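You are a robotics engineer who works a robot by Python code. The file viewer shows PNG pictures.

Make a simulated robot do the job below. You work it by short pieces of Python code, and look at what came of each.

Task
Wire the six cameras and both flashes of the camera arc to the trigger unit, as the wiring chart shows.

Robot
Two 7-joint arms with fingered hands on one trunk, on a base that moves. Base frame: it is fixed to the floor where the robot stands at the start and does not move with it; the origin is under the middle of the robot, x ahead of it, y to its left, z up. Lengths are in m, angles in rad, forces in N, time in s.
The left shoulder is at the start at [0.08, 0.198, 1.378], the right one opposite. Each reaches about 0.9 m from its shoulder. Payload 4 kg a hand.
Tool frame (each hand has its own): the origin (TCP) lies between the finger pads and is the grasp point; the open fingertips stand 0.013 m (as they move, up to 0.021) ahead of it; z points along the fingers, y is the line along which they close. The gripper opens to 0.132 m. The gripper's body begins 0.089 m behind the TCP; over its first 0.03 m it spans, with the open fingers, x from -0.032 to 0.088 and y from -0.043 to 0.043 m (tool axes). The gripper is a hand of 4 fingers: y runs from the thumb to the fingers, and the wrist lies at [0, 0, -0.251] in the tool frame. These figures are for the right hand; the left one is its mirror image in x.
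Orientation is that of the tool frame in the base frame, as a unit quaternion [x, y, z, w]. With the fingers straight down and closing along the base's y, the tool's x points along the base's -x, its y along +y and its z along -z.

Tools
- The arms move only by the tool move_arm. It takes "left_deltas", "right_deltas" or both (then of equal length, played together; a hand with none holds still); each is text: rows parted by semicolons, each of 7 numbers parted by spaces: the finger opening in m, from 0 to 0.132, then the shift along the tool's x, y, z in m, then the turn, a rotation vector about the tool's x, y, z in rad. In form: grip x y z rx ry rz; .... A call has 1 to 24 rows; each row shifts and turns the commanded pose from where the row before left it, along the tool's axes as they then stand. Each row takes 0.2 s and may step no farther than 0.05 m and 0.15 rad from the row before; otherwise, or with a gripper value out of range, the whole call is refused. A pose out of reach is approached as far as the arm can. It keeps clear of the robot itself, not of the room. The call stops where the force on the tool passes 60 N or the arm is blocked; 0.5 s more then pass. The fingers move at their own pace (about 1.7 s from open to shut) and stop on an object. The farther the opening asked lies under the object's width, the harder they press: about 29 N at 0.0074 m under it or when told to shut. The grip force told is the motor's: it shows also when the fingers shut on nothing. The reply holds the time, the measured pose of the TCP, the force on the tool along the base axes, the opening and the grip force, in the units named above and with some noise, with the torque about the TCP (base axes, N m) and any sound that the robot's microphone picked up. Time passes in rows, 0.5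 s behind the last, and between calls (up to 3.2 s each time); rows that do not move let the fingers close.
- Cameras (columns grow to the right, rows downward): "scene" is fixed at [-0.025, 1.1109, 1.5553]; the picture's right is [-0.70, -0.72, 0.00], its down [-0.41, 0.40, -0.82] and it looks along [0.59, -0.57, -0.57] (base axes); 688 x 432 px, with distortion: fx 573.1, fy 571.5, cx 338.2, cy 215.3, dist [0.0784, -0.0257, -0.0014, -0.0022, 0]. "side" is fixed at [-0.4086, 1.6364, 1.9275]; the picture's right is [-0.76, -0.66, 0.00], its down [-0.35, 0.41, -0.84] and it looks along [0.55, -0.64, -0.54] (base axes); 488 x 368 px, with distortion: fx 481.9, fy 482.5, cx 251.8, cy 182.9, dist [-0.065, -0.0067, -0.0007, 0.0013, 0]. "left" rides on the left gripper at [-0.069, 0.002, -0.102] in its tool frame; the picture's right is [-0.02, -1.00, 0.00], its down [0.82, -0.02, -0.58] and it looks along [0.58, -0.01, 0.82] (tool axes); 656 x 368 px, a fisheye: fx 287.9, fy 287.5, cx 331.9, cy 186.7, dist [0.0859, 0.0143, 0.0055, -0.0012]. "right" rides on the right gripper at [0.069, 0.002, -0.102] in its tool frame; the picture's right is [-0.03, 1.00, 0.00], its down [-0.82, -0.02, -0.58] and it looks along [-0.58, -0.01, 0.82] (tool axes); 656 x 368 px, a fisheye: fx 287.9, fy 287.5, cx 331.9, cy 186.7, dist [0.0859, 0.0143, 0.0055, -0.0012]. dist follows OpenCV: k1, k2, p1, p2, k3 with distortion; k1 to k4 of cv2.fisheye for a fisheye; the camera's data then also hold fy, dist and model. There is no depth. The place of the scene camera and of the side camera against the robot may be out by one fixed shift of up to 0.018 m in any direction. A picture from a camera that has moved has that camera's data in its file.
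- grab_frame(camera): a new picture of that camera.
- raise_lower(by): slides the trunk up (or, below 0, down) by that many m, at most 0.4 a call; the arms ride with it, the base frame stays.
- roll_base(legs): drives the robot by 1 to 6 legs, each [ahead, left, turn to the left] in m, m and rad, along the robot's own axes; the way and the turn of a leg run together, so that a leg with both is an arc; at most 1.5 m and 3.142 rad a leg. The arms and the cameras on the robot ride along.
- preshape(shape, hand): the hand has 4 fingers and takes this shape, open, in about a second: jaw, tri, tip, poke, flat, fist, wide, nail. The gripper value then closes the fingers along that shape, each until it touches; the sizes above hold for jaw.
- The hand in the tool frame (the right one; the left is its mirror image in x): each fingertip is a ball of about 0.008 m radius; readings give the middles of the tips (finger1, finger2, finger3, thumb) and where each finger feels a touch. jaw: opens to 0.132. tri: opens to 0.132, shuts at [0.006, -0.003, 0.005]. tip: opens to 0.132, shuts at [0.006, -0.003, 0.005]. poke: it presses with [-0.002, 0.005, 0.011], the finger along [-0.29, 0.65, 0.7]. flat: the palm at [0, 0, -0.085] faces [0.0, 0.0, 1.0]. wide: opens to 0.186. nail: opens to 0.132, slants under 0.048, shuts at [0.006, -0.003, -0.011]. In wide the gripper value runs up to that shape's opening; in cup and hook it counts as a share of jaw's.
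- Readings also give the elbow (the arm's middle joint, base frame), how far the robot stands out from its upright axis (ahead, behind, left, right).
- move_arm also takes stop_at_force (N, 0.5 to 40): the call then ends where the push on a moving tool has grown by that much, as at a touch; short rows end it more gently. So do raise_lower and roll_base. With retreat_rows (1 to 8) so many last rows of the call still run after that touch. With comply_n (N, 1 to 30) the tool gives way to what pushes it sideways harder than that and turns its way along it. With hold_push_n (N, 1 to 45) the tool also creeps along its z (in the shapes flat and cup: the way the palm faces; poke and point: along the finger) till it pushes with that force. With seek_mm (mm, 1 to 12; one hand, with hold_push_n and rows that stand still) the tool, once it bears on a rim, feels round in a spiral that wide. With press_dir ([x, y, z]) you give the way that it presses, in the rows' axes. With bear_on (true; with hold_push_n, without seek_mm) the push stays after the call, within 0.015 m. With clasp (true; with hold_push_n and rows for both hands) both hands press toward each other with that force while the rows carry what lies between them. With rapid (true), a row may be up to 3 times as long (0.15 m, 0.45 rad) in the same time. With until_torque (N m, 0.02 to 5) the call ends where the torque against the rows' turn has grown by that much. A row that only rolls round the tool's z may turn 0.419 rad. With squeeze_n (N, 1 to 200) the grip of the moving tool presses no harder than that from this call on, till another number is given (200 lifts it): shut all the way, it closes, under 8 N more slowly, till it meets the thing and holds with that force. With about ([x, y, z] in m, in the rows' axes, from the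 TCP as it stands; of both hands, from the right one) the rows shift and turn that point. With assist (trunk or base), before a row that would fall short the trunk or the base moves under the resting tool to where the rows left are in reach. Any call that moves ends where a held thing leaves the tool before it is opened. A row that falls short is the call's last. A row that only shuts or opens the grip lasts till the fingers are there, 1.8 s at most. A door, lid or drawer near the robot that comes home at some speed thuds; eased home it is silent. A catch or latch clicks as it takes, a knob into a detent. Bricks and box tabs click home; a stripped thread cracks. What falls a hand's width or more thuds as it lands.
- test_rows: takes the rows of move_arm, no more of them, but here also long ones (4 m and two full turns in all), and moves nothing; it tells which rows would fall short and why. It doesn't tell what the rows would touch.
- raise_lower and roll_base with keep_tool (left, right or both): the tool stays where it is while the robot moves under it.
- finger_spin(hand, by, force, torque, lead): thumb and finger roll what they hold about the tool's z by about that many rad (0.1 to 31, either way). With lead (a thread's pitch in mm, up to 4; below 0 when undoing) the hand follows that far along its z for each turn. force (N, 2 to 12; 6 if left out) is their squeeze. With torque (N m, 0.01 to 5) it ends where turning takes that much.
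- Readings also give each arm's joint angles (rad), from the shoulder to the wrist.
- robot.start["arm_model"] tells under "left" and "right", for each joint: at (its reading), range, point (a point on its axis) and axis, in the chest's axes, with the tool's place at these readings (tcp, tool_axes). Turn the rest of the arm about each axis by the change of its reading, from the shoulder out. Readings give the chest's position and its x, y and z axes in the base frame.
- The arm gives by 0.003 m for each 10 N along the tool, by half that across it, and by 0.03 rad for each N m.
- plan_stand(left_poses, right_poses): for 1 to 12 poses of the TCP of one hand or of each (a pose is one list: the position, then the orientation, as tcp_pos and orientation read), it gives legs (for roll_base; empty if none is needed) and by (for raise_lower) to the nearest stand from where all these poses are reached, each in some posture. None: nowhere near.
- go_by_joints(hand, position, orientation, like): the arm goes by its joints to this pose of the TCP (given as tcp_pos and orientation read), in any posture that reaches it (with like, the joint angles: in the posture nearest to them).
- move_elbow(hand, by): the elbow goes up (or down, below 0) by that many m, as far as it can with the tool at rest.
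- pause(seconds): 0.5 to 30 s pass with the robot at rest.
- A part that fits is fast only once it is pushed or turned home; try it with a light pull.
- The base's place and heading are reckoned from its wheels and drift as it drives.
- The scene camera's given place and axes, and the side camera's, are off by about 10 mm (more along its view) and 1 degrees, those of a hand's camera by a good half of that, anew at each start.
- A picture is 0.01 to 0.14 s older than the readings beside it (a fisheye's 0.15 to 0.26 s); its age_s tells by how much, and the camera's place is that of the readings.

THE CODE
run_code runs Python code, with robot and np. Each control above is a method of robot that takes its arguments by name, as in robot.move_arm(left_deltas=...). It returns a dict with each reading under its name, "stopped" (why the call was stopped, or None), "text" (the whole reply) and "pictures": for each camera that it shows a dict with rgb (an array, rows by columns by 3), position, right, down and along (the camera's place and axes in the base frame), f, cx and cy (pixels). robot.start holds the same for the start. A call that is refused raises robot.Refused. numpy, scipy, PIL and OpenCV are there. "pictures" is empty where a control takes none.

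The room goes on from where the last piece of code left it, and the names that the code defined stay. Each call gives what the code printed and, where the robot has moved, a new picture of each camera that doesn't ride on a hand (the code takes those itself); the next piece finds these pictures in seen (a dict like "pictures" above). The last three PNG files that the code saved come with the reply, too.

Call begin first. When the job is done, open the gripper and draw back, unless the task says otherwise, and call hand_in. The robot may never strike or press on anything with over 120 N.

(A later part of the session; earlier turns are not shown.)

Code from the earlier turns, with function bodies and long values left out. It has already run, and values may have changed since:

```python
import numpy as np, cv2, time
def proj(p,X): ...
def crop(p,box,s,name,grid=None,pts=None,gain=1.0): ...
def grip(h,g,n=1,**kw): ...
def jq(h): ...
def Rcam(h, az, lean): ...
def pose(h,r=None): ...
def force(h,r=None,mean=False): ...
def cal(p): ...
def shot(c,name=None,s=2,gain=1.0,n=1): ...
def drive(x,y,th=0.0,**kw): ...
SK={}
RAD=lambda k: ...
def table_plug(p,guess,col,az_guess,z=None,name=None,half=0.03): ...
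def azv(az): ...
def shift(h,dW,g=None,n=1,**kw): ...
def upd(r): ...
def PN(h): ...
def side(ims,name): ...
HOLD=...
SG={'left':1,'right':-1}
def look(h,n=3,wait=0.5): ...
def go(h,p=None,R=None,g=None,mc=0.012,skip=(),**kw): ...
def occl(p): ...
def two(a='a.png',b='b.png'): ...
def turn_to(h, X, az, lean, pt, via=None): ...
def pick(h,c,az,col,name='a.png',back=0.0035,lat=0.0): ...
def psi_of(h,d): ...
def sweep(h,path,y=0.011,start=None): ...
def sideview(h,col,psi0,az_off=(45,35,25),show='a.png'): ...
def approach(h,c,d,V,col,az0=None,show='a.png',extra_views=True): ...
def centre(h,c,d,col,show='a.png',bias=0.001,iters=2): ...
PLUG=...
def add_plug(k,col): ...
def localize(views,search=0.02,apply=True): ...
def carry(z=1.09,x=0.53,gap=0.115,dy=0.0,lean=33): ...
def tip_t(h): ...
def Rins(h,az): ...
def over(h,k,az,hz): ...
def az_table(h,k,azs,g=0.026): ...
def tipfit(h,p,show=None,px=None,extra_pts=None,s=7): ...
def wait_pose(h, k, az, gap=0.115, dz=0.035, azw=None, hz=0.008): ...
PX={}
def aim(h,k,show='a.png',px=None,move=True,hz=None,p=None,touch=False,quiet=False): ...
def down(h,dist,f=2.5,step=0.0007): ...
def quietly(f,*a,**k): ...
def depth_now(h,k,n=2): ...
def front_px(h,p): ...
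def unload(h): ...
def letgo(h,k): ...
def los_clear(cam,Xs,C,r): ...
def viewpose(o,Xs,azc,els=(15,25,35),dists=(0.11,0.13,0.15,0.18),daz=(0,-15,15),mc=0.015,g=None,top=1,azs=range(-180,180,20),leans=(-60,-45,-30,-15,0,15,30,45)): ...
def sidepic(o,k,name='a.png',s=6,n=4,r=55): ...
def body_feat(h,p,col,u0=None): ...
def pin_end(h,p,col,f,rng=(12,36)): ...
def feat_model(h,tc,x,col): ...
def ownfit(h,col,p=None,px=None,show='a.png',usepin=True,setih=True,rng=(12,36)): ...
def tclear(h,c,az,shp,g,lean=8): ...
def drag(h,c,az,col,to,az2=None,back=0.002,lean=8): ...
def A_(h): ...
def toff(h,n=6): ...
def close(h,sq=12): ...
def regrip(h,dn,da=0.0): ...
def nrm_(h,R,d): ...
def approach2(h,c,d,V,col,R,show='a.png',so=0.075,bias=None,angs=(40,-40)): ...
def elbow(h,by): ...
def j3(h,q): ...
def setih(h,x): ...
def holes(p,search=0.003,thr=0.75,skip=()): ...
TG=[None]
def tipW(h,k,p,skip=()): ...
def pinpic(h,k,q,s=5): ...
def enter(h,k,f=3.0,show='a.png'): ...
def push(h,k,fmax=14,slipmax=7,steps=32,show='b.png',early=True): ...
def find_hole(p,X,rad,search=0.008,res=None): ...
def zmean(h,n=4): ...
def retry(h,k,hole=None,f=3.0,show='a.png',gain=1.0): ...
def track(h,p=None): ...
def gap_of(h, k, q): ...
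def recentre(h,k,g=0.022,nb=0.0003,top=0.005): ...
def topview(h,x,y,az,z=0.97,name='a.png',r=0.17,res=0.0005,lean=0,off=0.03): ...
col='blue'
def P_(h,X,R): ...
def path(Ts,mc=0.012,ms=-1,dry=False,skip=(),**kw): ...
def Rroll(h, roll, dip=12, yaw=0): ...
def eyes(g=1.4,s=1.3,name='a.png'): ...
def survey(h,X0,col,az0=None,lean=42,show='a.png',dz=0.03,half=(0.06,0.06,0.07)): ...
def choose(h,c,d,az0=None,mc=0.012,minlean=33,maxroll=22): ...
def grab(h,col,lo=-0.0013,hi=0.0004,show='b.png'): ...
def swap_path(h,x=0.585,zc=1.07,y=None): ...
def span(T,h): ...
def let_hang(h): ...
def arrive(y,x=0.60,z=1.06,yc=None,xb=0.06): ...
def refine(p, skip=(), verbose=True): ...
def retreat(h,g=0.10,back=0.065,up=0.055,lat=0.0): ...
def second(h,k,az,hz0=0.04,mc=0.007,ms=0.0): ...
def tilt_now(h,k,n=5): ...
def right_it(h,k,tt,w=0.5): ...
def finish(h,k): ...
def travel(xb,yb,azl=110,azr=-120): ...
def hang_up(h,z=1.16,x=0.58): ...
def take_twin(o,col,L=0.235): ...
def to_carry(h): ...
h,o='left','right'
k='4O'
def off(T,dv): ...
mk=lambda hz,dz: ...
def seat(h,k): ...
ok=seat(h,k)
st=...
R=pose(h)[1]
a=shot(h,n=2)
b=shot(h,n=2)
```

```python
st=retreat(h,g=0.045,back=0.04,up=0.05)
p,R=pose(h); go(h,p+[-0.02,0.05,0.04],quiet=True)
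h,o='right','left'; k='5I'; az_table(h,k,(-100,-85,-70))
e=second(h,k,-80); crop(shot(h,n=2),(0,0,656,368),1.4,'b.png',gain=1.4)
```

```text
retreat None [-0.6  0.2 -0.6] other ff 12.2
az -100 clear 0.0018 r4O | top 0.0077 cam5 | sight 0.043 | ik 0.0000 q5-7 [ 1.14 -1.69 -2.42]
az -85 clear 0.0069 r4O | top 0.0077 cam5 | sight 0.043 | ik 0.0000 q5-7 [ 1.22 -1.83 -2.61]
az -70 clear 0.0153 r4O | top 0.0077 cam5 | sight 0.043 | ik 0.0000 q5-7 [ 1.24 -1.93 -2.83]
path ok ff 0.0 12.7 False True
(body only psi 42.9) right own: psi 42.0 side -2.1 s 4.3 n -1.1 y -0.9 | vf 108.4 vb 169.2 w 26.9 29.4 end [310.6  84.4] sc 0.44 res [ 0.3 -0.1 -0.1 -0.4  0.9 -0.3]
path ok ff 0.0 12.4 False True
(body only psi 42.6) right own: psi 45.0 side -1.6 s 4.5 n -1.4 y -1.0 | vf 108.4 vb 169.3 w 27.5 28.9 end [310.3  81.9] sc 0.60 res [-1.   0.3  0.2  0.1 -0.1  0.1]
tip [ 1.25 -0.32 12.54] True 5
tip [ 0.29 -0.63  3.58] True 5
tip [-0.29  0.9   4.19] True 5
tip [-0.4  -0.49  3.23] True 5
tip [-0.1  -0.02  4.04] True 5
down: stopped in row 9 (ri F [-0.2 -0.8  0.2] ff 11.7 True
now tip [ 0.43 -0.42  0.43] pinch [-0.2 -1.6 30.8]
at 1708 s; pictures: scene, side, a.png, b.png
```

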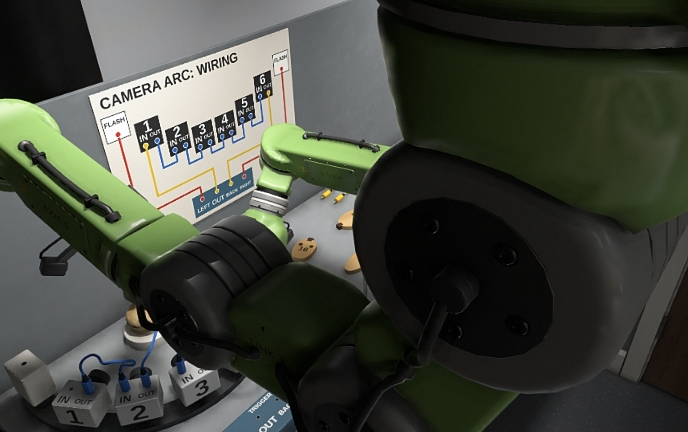

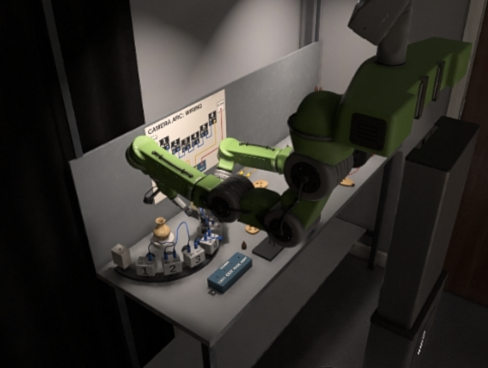

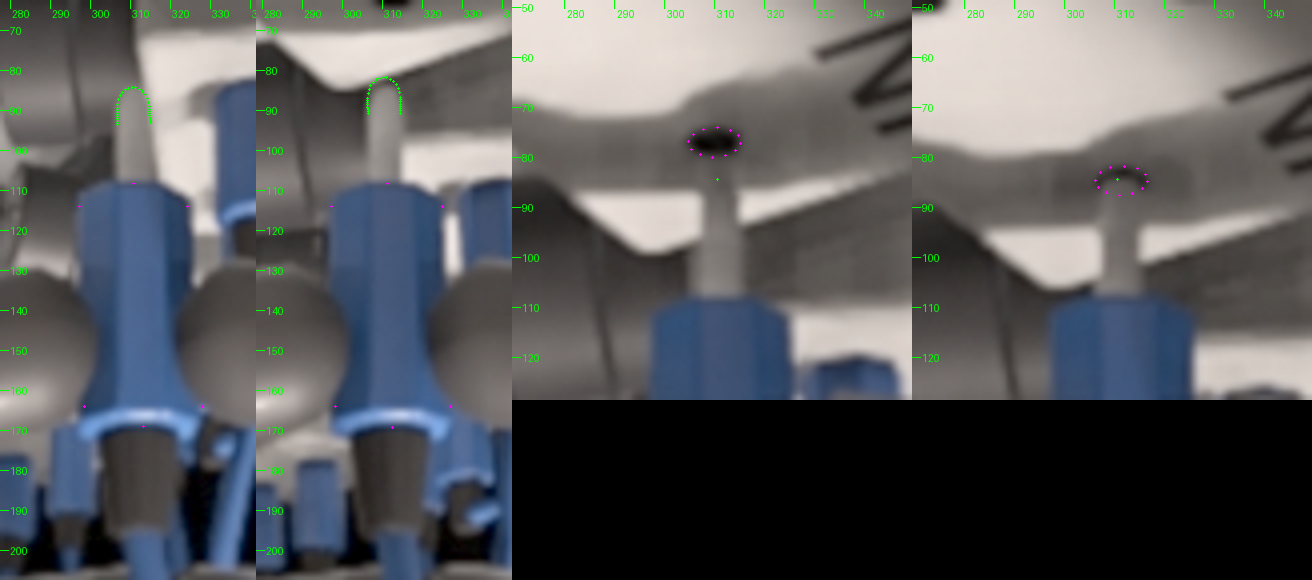

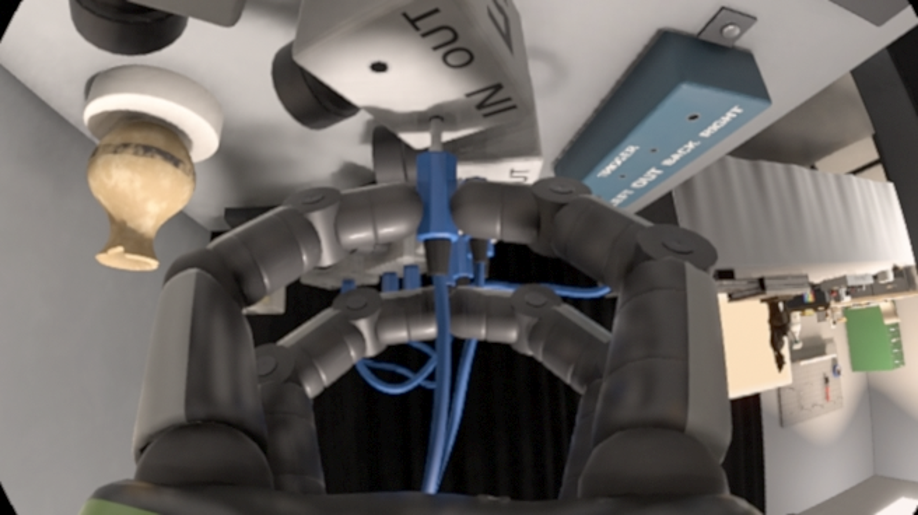

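```python
A0=zmean(h,2); shift(h,azv(-80)*0.0007+[0,0,0.0003]); down(h,0.006,f=3.5); A1=zmean(h,2); print((A1-A0)*1000)
e,q,H,pn=tipW(h,k,shot(h,n=4),skip=(k,)); print(e*1000); pinpic(h,k,q).save('a.png')
if (A1-A0)[2]<-0.0018:
    ok=seat(h,k); print(ok)
    if ok: print(letgo(h,k)); grip(h,0.045); eyes()
```

```text
down: stopped in row 9 (ri F [ 0.4 -0.4  0.8] ff 11.8 True
[-0.1951 -0.299  -3.3958]
[ 0.2413 -0.4851 -3.3856]
touch [-1.   0.5  2.1]
['heard: snap']
push 2.4/0.2/-3.3 3.9/0.6/-3.0 4.2/0.6/-3.2 3.5/0.2/-6.0 4.3/0.2/-5.0 5.4/0.5/-6.3 5.9/0.6/-6.4 7.1/0.8/-7.6 7.6/1.0/-7.9 8.3/1.1/-8.2 9.3/1.8/-9.3 8.2/2.3/-11.0* 7.3/2.3/-11.0 7.7/3.1/-13.0 8.8/3.4/-13.2 11.0/3.9/-13.0 11.5/3.9/-13.1 12.8/4.9/-12.9 | force snap True F [-1.9 -1.3 12.8] ff 11.5 [[0.0194, 0.0044, -0.0088], None, None, [0.019, -0.0068, -0.0074]]
True
None
at 1749 s; pictures: scene, side, b.png, a.png
```

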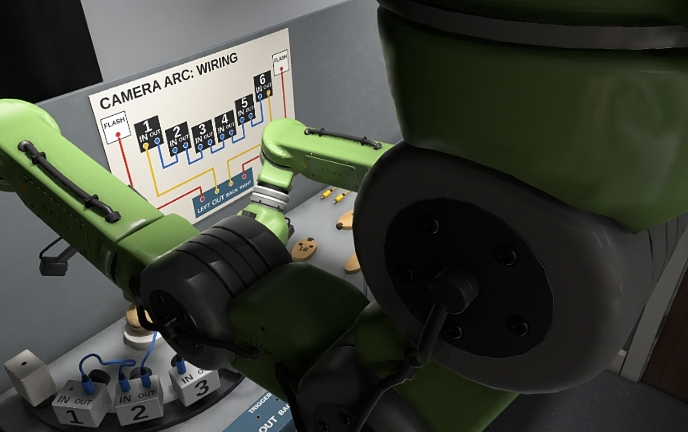

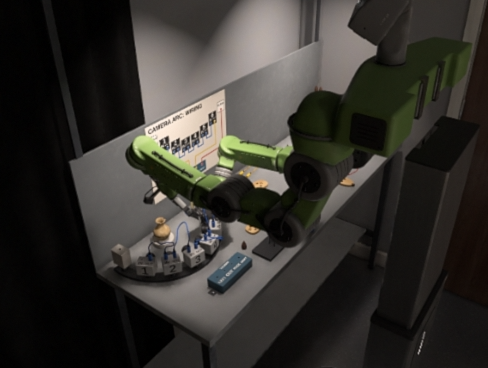

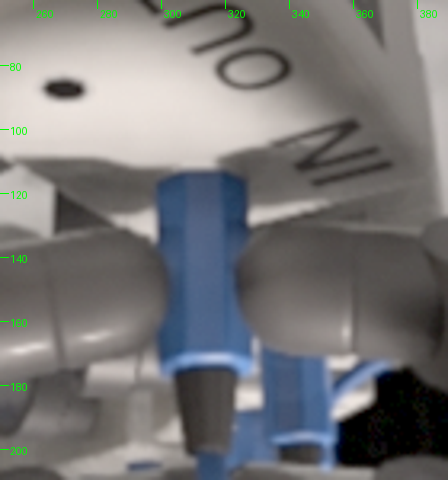

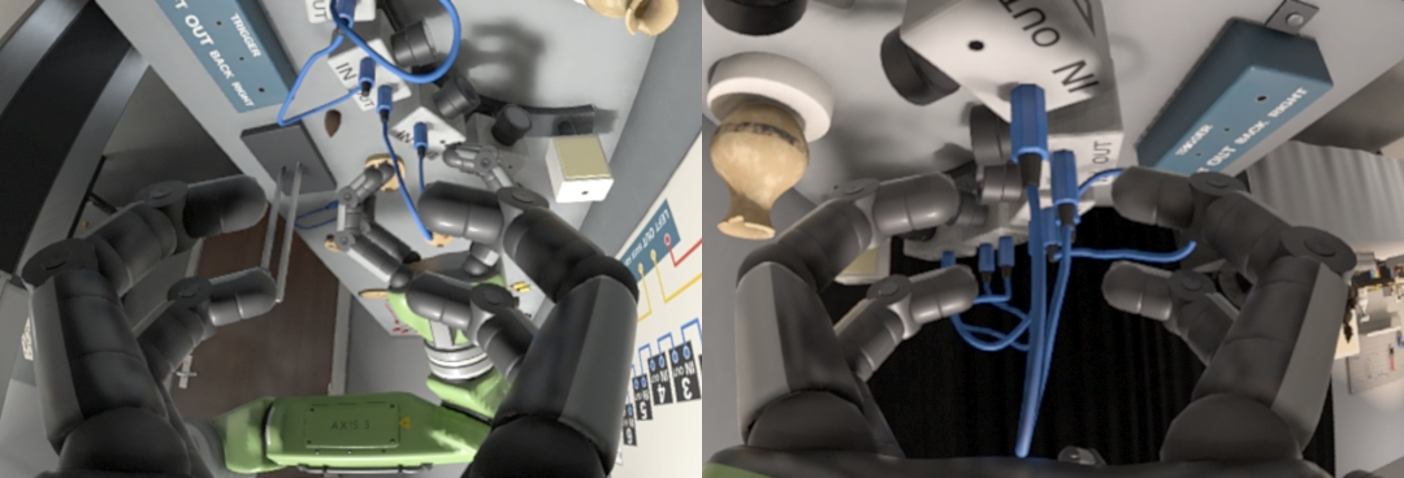

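```python
st=retreat(h,g=0.045,back=0.05,up=0.06)
if not st:
    p,R=pose(h); go(h,p+[0,0,0.07],quiet=True)
    travel(0.04,0.50)
    h,o='right','left'; s=SG[h]
    turn_to(h,[0.54,0.35,1.10],150,10,PN(h)); turn_to(h,[0.53,0.36,1.06],80,5,PN(h))
    a=topview(h,0.49,0.40,28,z=0.97,lean=-3,off=0.03)
    c1,az1=table_plug(a,(0.49,0.44),'blue',25); c2,az2=table_plug(a,(0.50,0.41),'blue',25); print(jq(h).round(2))
```

```text
retreat None [-0.3  0.1  0.2] other ff 0.1
path ok ff 0.0 0.1 False False
base [0.0395 0.4935 0.0007] None
plug [0.491  0.4445] az 23.7 L 0.0261 W 0.0124
plug [0.5061 0.4118] az 25.2 L 0.0253 W 0.0119
[-0.27 -0.55  1.64  0.61  0.68 -2.02  2.02]
at 1770 s; pictures: scene, side, a.png
```

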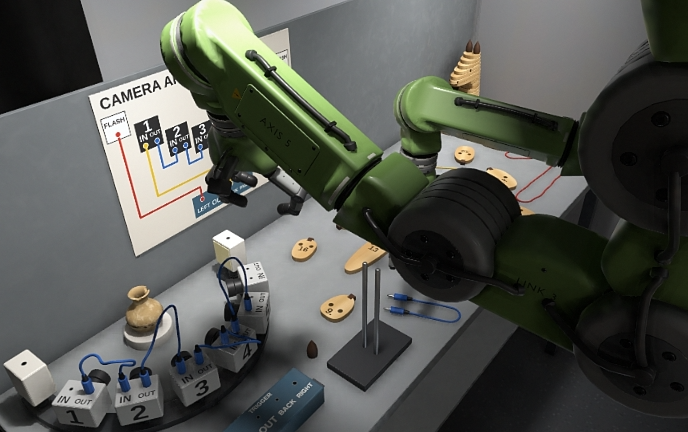

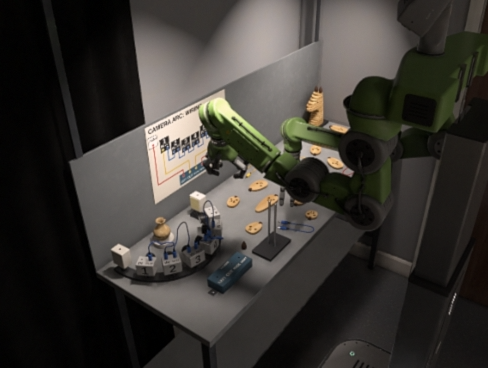

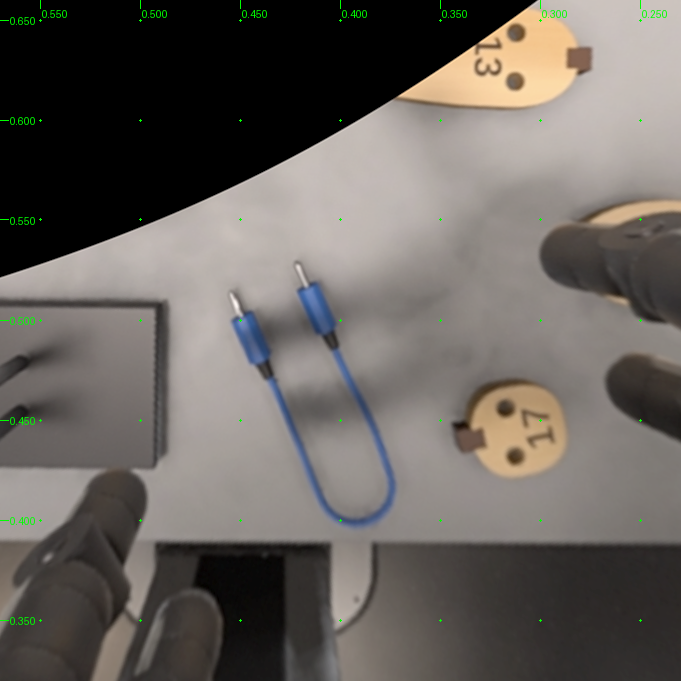

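```python
c2,az2=drag(h,c2,az2,col,(0.530,0.394))
a=look(h,n=2); c1,az1=table_plug(a,c1,col,az1); print((c1-c2)@azv(az2+90))
if abs((c1-c2)@azv(az2+90))>0.053:
    pick(h,c2,az2,col)
    if HOLD[h]: Ts=hang_up(h,x=0.60); print(path(Ts,dry=True))
```

```text
plug [0.507  0.4119] az 26.1 L 0.0275 W 0.0121
touch at 0.8304 True
held True 3.0
held True
plug [0.5269 0.3947] az 25.7 L 0.0272 W 0.0121
plug [0.4908 0.4446] az 33.0 L 0.0265 W 0.0132
0.06065266925943066
plug [0.5284 0.3947] az 24.9 L 0.0272 W 0.0118
plug [0.5281 0.394 ] az 23.9 L 0.0265 W 0.0117
nails down at 0.8292 None
held True 12.0 [[0.0177, 0.0047, -0.0106], None, None, [0.0175, -0.0065, -0.01]]
0 [0.0394, 'table', 0.0, 9.0] {'right': array([-0.24, -0.24,  1.44,  0.27,  0.61, -1.96,  2.01])}
1 [0.0777, 'table', 0.0, 9.0] {'right': array([-0.15, -0.5 ,  1.5 ,  0.57,  0.64, -1.81,  1.28])}
2 [0.0877, 'table', 0.0, 9.0] {'right': array([ 0.01, -0.38,  1.41,  0.55,  0.97, -1.92,  0.61])}
3 [0.0963, 'table', 0.0, 9.0] {'right': array([ 0.3 ,  0.1 ,  0.96,  0.1 ,  2.02, -2.19,  0.3 ])}
4 [0.1455, 'rod1', 0.0, 9.0] {'right': array([ 0.21,  0.11,  1.32,  0.07,  2.12, -2.2 ,  0.66])}
None
at 1803 s; pictures: scene, side, a.png
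```

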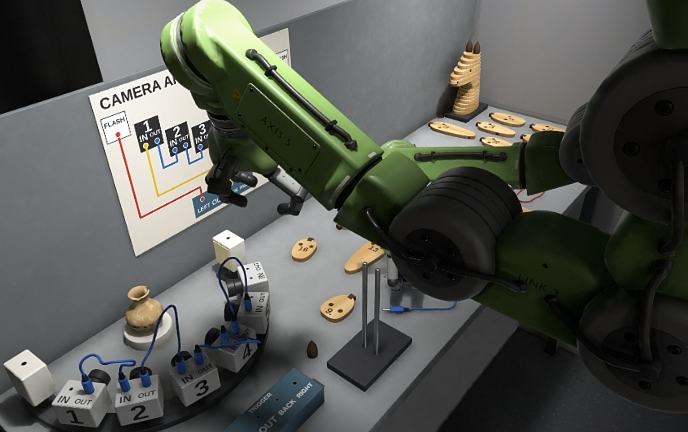

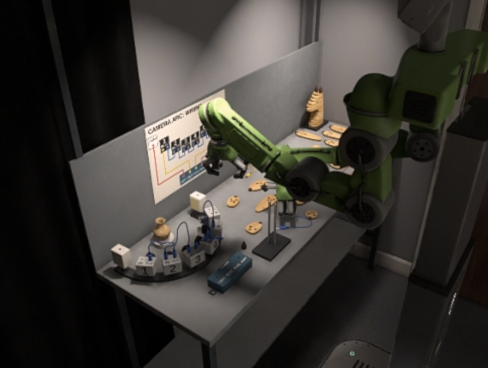

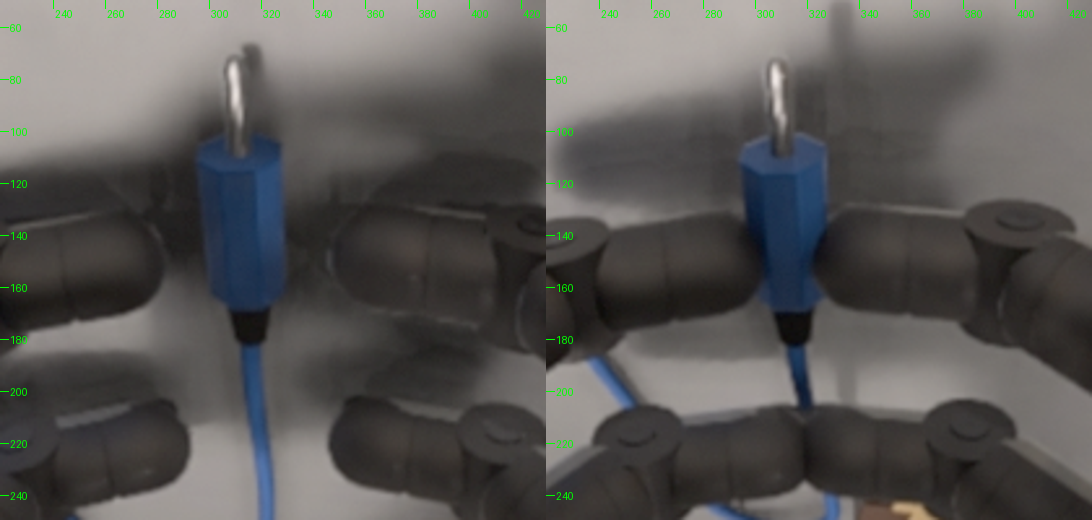

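```python
path(hang_up(h,x=0.56)); drive(0.06,0.16); upd(robot.pause(seconds=3))
take_twin(o,col)
```

```text
path ok ff 0.2 11.9 False True
base [ 0.0576  0.164  -0.0013] None
found [0.5714 0.1064 0.9269] thick 0.0041 21
[0.572  0.1057 0.9271] [ 0.0127 -0.0101 -0.9999] tilt 1 az -39 [0.23, 0.12, 0.14] 3
grasp da 0 psi 33 lean 34 roll -1 clear 0.052
[0.572  0.1055 0.9269] [ 0.0055 -0.0078 -1.    ] [0.23, 0.13, 0.15, 0.11, 0.16] [[0.8, -0.3, -0.1], [-0.0, 0.2, -0.3], [-0.6, 0.1, -0.3], [-0.5, -0.1, 0.4], [1.0, 0.1, -0.0]]
to do: y -0.0002 axial -0.0002 n 0.0000 | psi 33 [0.23]
held True ff 12.1 touch n,x,z mm [-1.6 -0.4  2.3]
held True ff 11.9 touch n,x,z mm [0.1 0.6 0.7]
(body only psi 31.3) left own: psi 32.1 side -0.8 s 4.7 n 0.1 y -1.3 | vf 113.3 vb 170.2 w 26.3 27.4 end [329.1  93.6] sc 0.52 res [-0.4  0.1  0.1 -0.4  0.5 -0.3]
at 1857 s; pictures: scene, side, a.png
```

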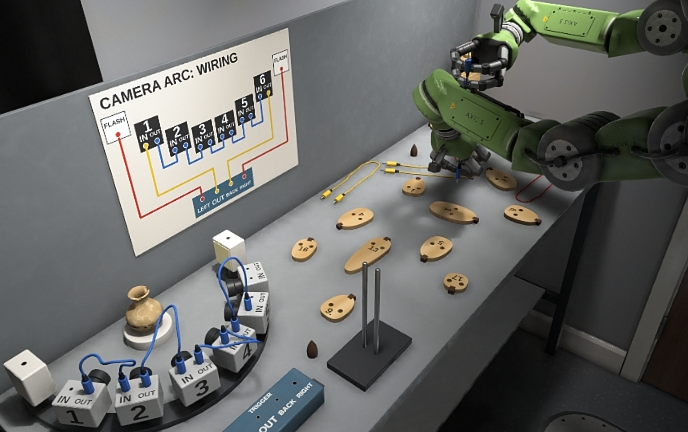

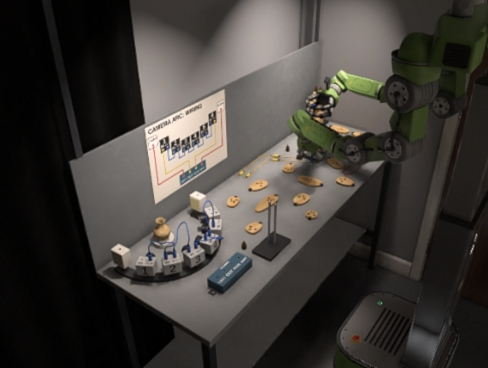

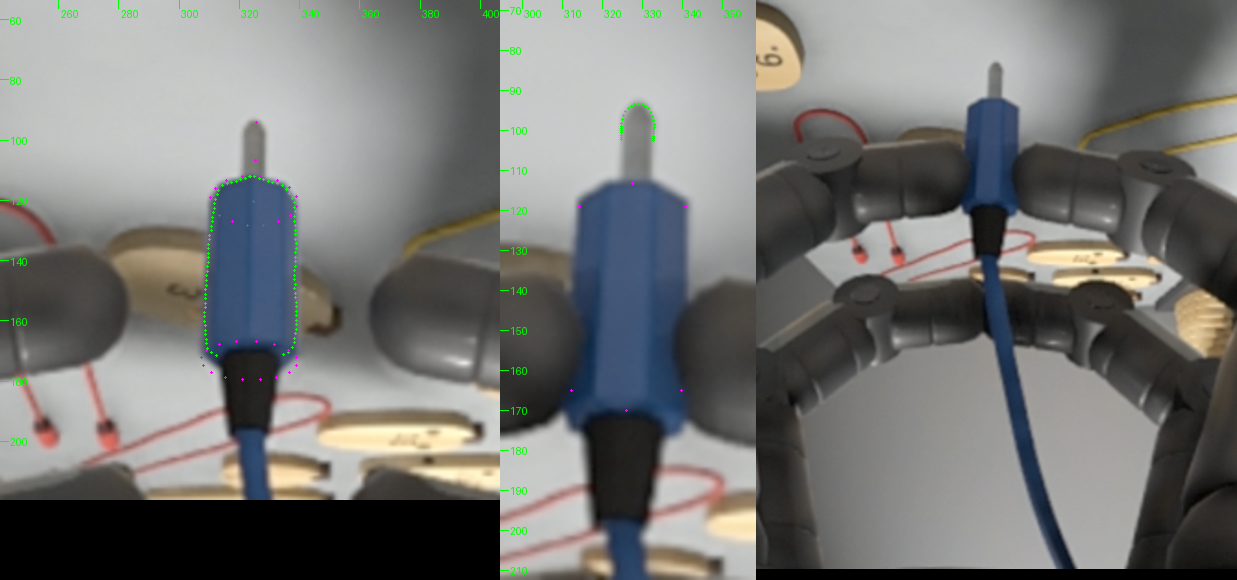

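```python
path(swap_path(h)); ownfit(o,col,show=None)
X=let_hang(h)
c,d,V=survey(h,X+[-0.015,-s*0.005,0],col)
c,d,n_=approach2(h,c,d,V,col,choose(h,c,d),angs=())
x=grab(h,col); two()
```

```text
path ok ff 11.9 11.9 True True
(body only psi 31.4) left own: psi 33.1 side -2.8 s 5.2 n 0.1 y -0.8 | vf 112.5 vb 169.2 w 28.0 26.2 end [330.4  91.9] sc 0.67 res [-1.1  0.2  0.3 -0.  -0.  -0.1]
found [0.5604 0.1483 1.0195] thick 0.0051 7
[0.5597 0.1477 1.0179] [-0.0529  0.0601 -0.9968] tilt 5 az 131 [0.14, 0.18, 0.25] 3
grasp da 0 psi 33 lean 36 roll 3 clear 0.020
[0.5591 0.148  1.0176] [-0.0543  0.0632 -0.9965] [0.14, 0.14, 0.26, 0.15, 0.14] [[0.1, 0.2, 0.3], [-0.3, -0.3, -1.0], [-1.2, 0.3, 0.5], [0.3, -0.0, 0.1], [1.6, -0.1, -0.0]]
to do: y -0.0013 axial 0.0003 n 0.0006 | psi 33 [0.12]
held True ff 12.4 touch n,x,z mm [-2.8 -0.5  4.4]
held True ff 12.3 touch n,x,z mm [0.2 1.  1.2]
(body only psi 28.9) right own: psi 29.6 side -1.4 s 5.9 n 0.3 y -0.6 | vf 106.5 vb 160.4 w 24.4 23.1 end [312.7  89.3] sc 0.46 res [-0.5  0.1  0.2 -0.   0.1  0.1]
at 1909 s; pictures: scene, side, a.png
```

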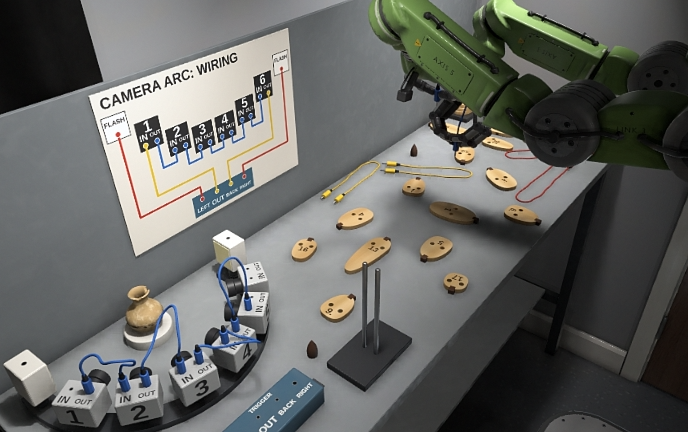

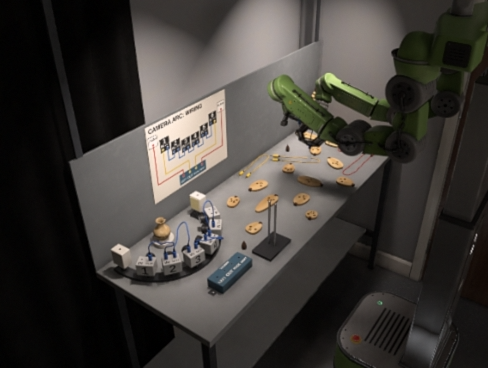

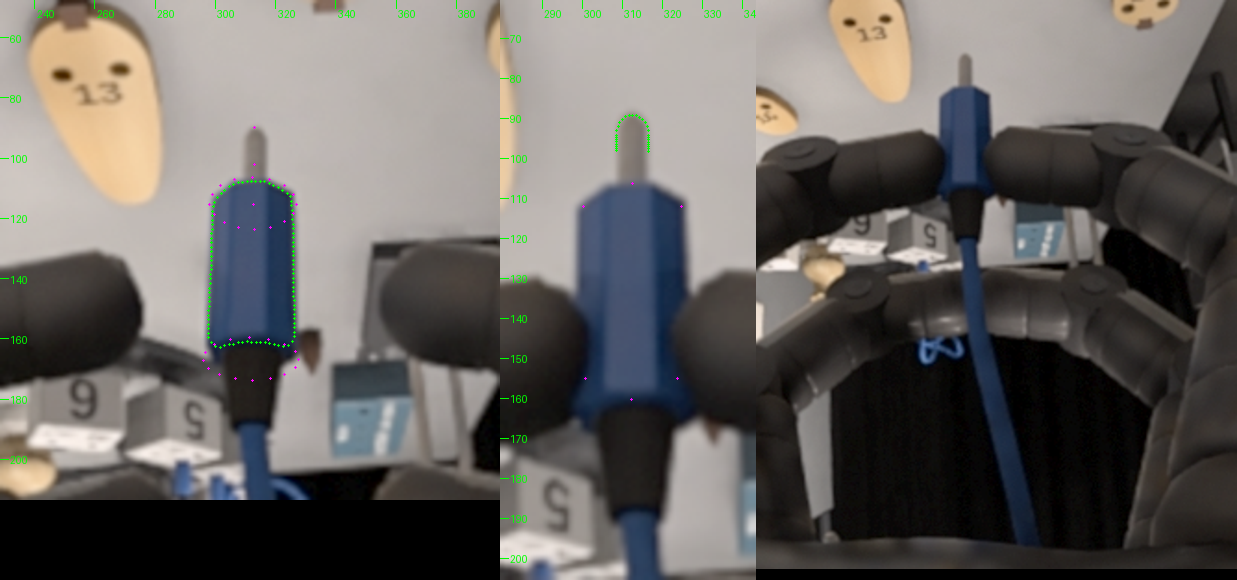

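```python
ims=to_carry(h)
a,b=arrive(0.64,x=0.62,z=1.09,yc=0.63)
side([crop(q,(60,0,600,368),1.3,None,gain=1.4) for q in (a,b)],'a.png')
az_table('left','5O',range(80,180,10)); az_table('right','6I',range(-120,-45,15)); print({k:SK[k] for k in ('4O','5I','5O','6I','6O')})
```

```text
path ok ff 11.9 11.6 True True
(body only psi 33.4) left own: psi 33.4 side -1.8 s 4.5 n 0.2 y -1.3 | vf 113.0 vb 171.0 w 27.0 27.9 end [330.3  92.8] sc 0.51 res [ 0.  -0.   0.   0.2 -0.5  0.1]
(body only psi 30.1) right own: psi 30.5 side -1.2 s 5.6 n 0.3 y -0.8 | vf 106.5 vb 161.2 w 25.1 23.9 end [312.4  88.8] sc 0.44 res [-0.3  0.1  0.1 -0.   0.1 -0. ]
base [ 0.0596  0.6464 -0.0073] None
path ok ff 12.3 12.1 True True
coarse shift [-0.0005 -0.0035 -0.    ] score 5.13
holes 11 rms mm 0.60 base [0.0618 0.6378 0.0058]
az 80 clear 0.0049 p5I | top 0.0074 cam5 | sight 0.014 | ik 0.0000 q5-7 [ 1.13 -1.75 -2.7 ]
az 90 clear 0.0088 p5I | top 0.0074 cam5 | sight 0.011 | ik 0.0000 q5-7 [ 1.1  -1.7  -2.54]
az 100 clear 0.0125 p5I | top 0.0075 cam5 | sight 0.007 | ik 0.0000 q5-7 [ 1.06 -1.62 -2.39]
az 110 clear 0.0146 r4I | top 0.0076 cam5 | sight 0.002 | ik 0.0000 q5-7 [ 0.98 -1.54 -2.24]
az 120 clear 0.0153 r4I | top 0.0078 cam5 | sight -0.003 | ik 0.0000 q5-7 [ 0.89 -1.45 -2.07]
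az 130 clear 0.0179 p5I | top 0.0078 cam5 | sight -0.003 | ik 0.0000 q5-7 [ 0.78 -1.36 -1.9 ]
az 140 clear 0.0150 p5I | top 0.0077 cam5 | sight -0.000 | ik 0.0001 q5-7 [ 0.65 -1.28 -1.7 ]
az 150 clear 0.0119 p5I | top 0.0075 cam5 | sight 0.005 | ik 0.0000 q5-7 [ 0.5  -1.23 -1.47]
az 160 clear 0.0087 p5I | top 0.0074 cam5 | sight 0.009 | ik 0.0000 q5-7 [ 0.35 -1.2  -1.23]
az 170 clear 0.0054 p5I | top 0.0074 cam5 | sight 0.013 | ik 0.0001 q5-7 [ 0.21 -1.21 -0.97]
az -120 clear 0.0152 r5I | top 0.0084 cam6 | sight 0.071 | ik 0.0001 q5-7 [ 0.88 -1.49 -2.12]
az -105 clear 0.0128 r5I | top 0.0084 cam6 | sight 0.071 | ik 0.0001 q5-7 [ 0.99 -1.59 -2.38]
az -90 clear 0.0118 FR | top 0.0084 cam6 | sight 0.071 | ik 0.0001 q5-7 [ 1.04 -1.64 -2.65]
az -75 clear 0.0174 FR | top 0.0084 cam6 | sight 0.071 | ik 0.0119 q5-7 [ 0.99 -1.55 -2.96]
az -60 clear 0.0299 FR | top 0.0087 cam6 | sight 0.071 | ik 0.0339 q5-7 [ 1.08 -1.9  -2.96]
{'4O': array([0.6268, 0.7048, 0.8967]), '5I': array([0.6469, 0.6595, 0.8968]), '5O': array([0.6634, 0.6368, 0.8968]), '6I': array([0.7   , 0.6038, 0.8969]), '6O': array([0.7244, 0.5896, 0.8967])}
at 1917 s; pictures: scene, side, a.png
```

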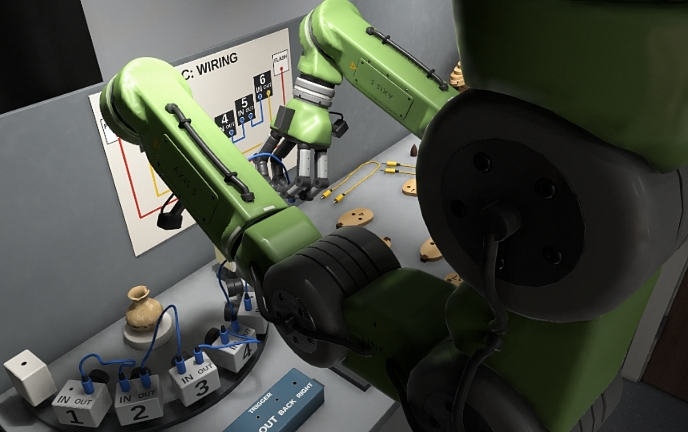

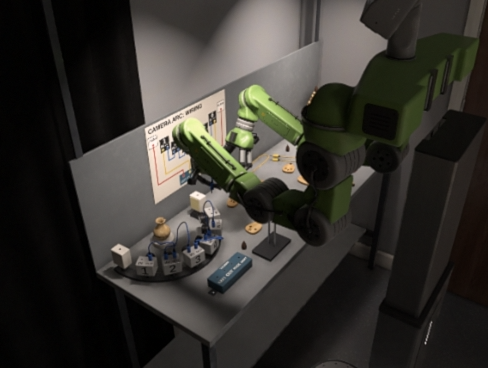

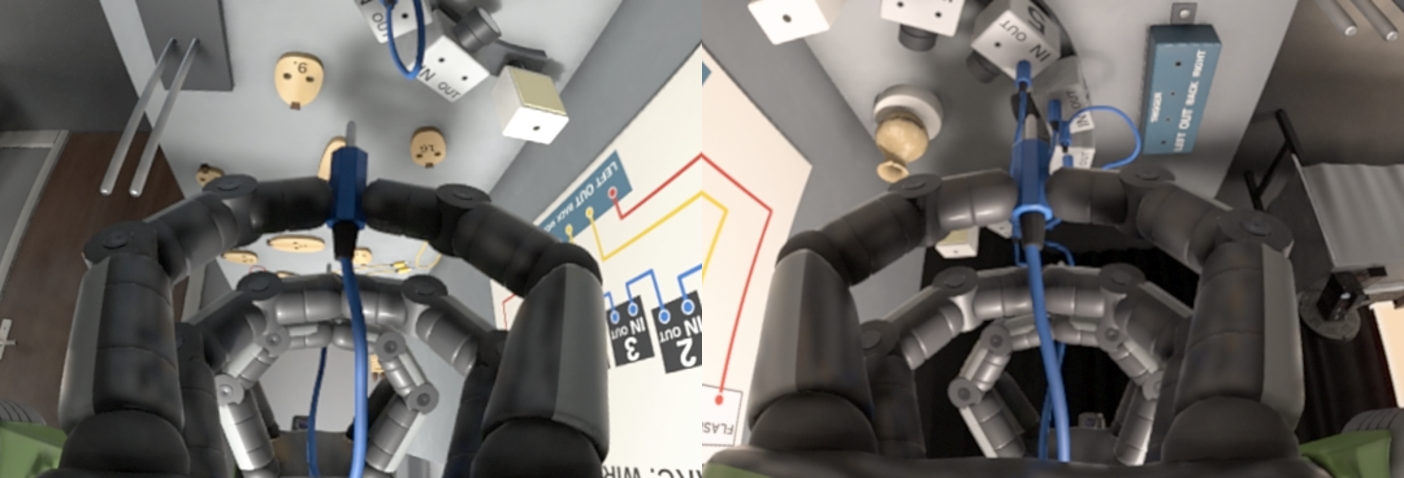

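```python
h,o='left','right'; k='5O'; az=153
def mk(hz,dz,aw=-65,ao=-80,gap=0.115):
    p,R=over(h,k,az,hz); A=p+R@PN(h); return {h:(p,R),o:P_(o,A+azv(aw)*gap+[0,0,dz],Rcam(o,ao,30))}
dv=azv(240)*0.055
Ts=[off(mk(0.13,0.01),dv),off(mk(0.028,0.03),dv),mk(0.018,0.035)]
path(Ts,dry=True); path(Ts,ms=0.0,mc=0.008,ds=0.01)
a,b=eyes(); x,im=ownfit(h,col,show='b.png'); print(force(h))
```

```text
0 [0.0162, 'other', 0.0, 0.0475] {'left': array([-0.45, -0.12,  1.08,  0.99,  0.53, -1.64, -1.08]), 'right': array([ 0.11,  0.55,  0.68,  0.57,  1.47, -2.44, -2.33])}
1 [0.0147, 'other', 0.0, 0.0421] {'left': array([-0.45, -0.09,  0.87,  0.94,  0.42, -1.33, -1.21]), 'right': array([ 0.11,  0.61,  0.4 ,  0.62,  1.28, -2.19, -2.59])}
2 [0.015, 'other', 0.0001, 0.0399] {'left': array([-0.33, -0.05,  0.83,  0.9 ,  0.48, -1.31, -1.36]), 'right': array([ 0.02,  0.82,  0.2 ,  0.51,  1.17, -1.99, -2.68])}
path ok ff 11.6 11.9 True True
(body only psi 30.7) left own: psi 31.9 side -3.5 s 5.0 n 0.1 y -1.3 | vf 112.9 vb 169.2 w 27.1 26.7 end [332.9  93.3] sc 0.38 res [-0.6  0.2  0.2 -0.9  2.4 -0.6]
[ 0.147  -0.6151  0.4   ]
at 1926 s; pictures: scene, side, a.png, b.png
```

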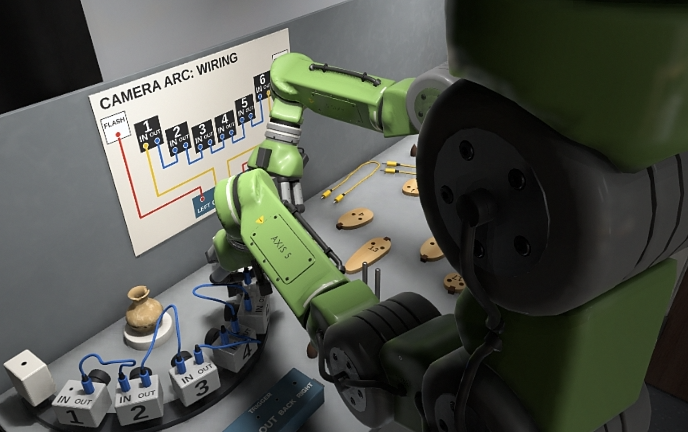

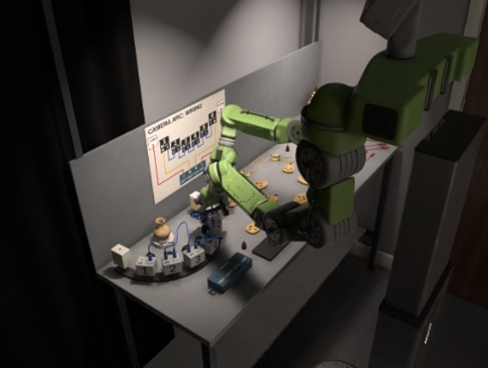

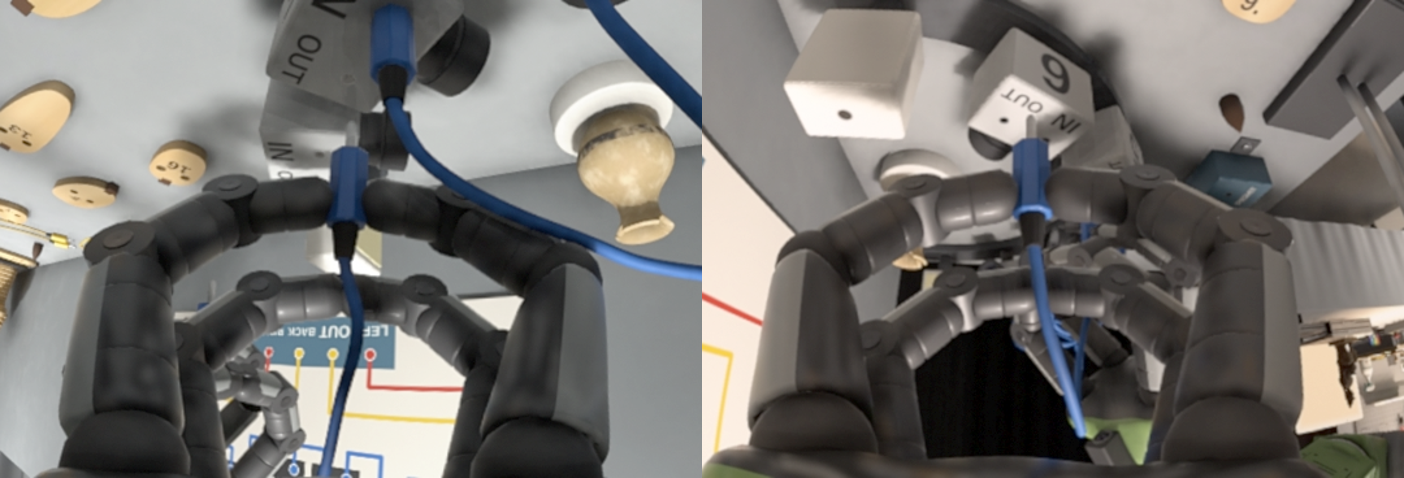

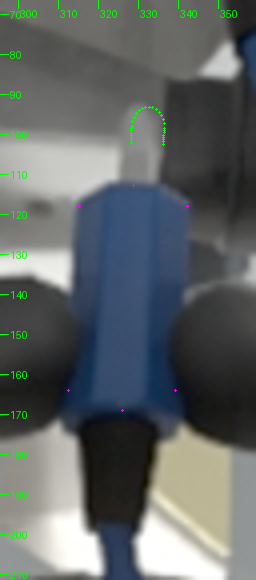

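```python
p=look(h,n=8); x,im=ownfit(h,col,p=p,px=(330.8,93.0),show=None); TG[0]=k
q=cal(p); print(proj(q,SK[k]),find_hole(q,SK[k],RAD(k),0.004))
def stretch(p,bx,s,name=None,pts=None):
    sub=p['rgb'][bx[1]:bx[3],bx[0]:bx[2]].astype(float); lo,hi=np.percentile(sub,[1,80]); q=dict(p); q['rgb']=np.clip((p['rgb'].astype(float)-lo)/(hi-lo)*220,0,255).astype(np.uint8); return crop(q,bx,s,name,grid=10,pts=pts)
stretch(p,(295,35,365,120),8,'a.png',pts=[proj(q,SK[k])+[12,0]])
```

```text
(body only psi 30.7) left own: psi 32.1 side -2.1 s 5.0 n 0.1 y -1.3 | vf 112.9 vb 169.3 w 27.1 26.8 end [330.8  93. ] sc 0.37 res [-0.9  0.2  0.3 -0.2  0.3 -0.2]
[330.3068  61.4282] (array([327.4766,  59.8495]), 0.5770303606987, 6.537544250488281, array([0.662 , 0.6361, 0.8968]))
at 1927 s; pictures: scene, side, a.png
```

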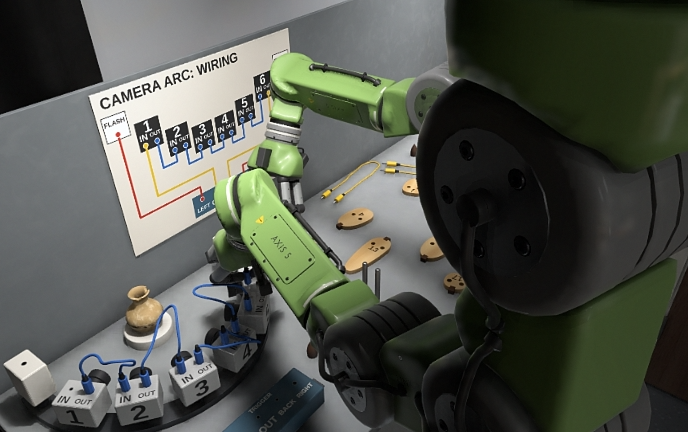

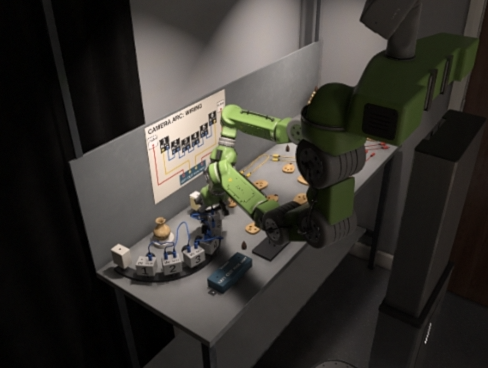

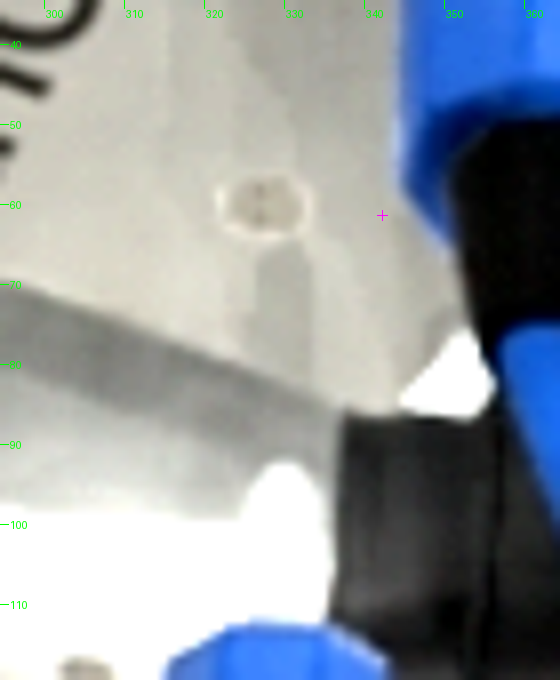

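```python
src='''
TH=[0.62,8]
def holes(p,search=0.003,thr=0.75,skip=()):
    out={}
    for k in SK:
        if k in PLUG or k in skip: continue
        f=find_hole(p,SK[k],RAD(k),search)
        if f and ((f[1]>TH[0] and f[2]>TH[1]) if k==TG[0] else (f[1]>thr and f[2]>8)): out[k]=f
    return out
'''
open('lib38.py','w').write(src); exec(src); TH[:]=[0.45,3.5]; PX[h]=np.array([330.3,92.8])
path([{o:(pose(o)[0]-[0,0,0.008],pose(o)[1])}],ms=0,mc=0.008)
e=enter(h,k)
```

```text
path ok ff 11.7 12.2 True True
tip [ 3.31  0.89 17.7 ] True 1
tip [1.69 0.08 3.34] True 1
tip [-1.36 -0.05  4.14] True 1
tip [0.2  0.54 3.  ] True 1
tip [-0.32 -0.01  3.27] True 1
down: stopped in row 13 (l F [-0.  -0.6  0.4] ff 12.1 True
now tip [ 0.52  1.28 -2.49] pinch [-0.5  0.4 28.7]
at 1938 s; pictures: scene, side, a.png
```

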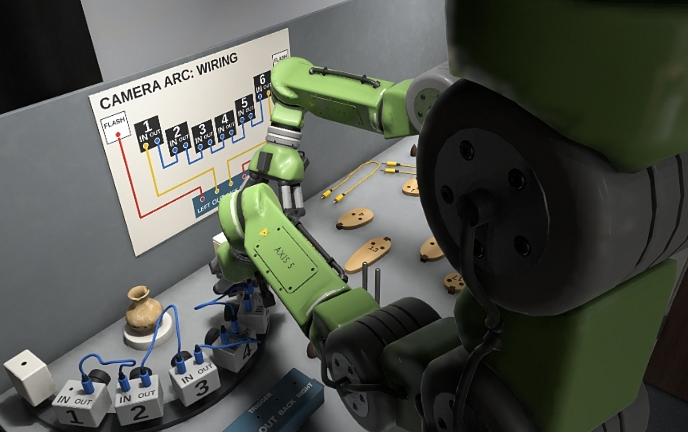

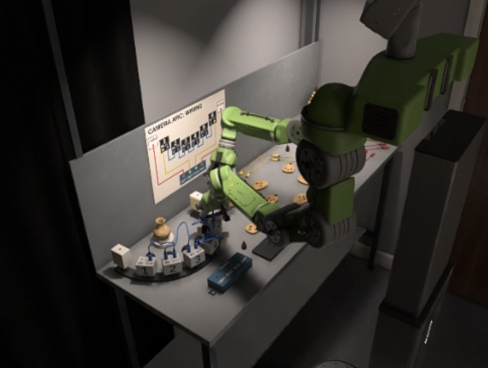

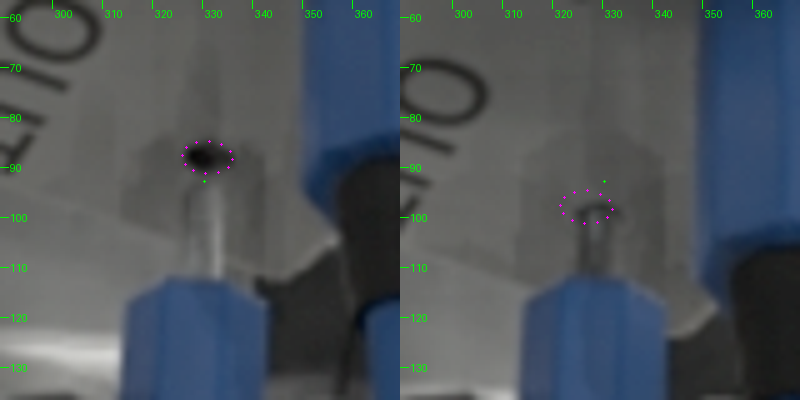

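```python
TH[:]=[0.62,8]
ok=seat(h,k); print(ok)
if ok: print(letgo(h,k)); grip(h,0.045); eyes()
```

```text
touch [0.  0.8 1.2]
['heard: snap']
push 1.7/0.2/-2.5 3.5/0.5/-2.7 4.2/0.6/-3.5 3.0/0.7/-5.9 3.0/0.7/-6.0 4.5/0.8/-6.2 4.3/0.8/-6.3 5.4/1.0/-8.2 5.6/1.1/-8.3 6.4/1.5/-8.1 7.6/1.6/-8.3 8.8/2.0/-8.3 10.5/2.2/-8.7 10.8/2.4/-9.2 11.9/2.9/-9.7 8.8/3.1/-13.5* 8.7/3.4/-13.5 9.8/3.6/-13.6 11.0/3.7/-13.6 12.7/3.9/-13.7 | force snap True F [-0.7  0.1 12.7] ff 12.3 [[-0.0202, 0.0032, -0.0081], None, None, [-0.0187, -0.0069, -0.0092]]
True
None
at 1967 s; pictures: scene, side, b.png, a.png
```

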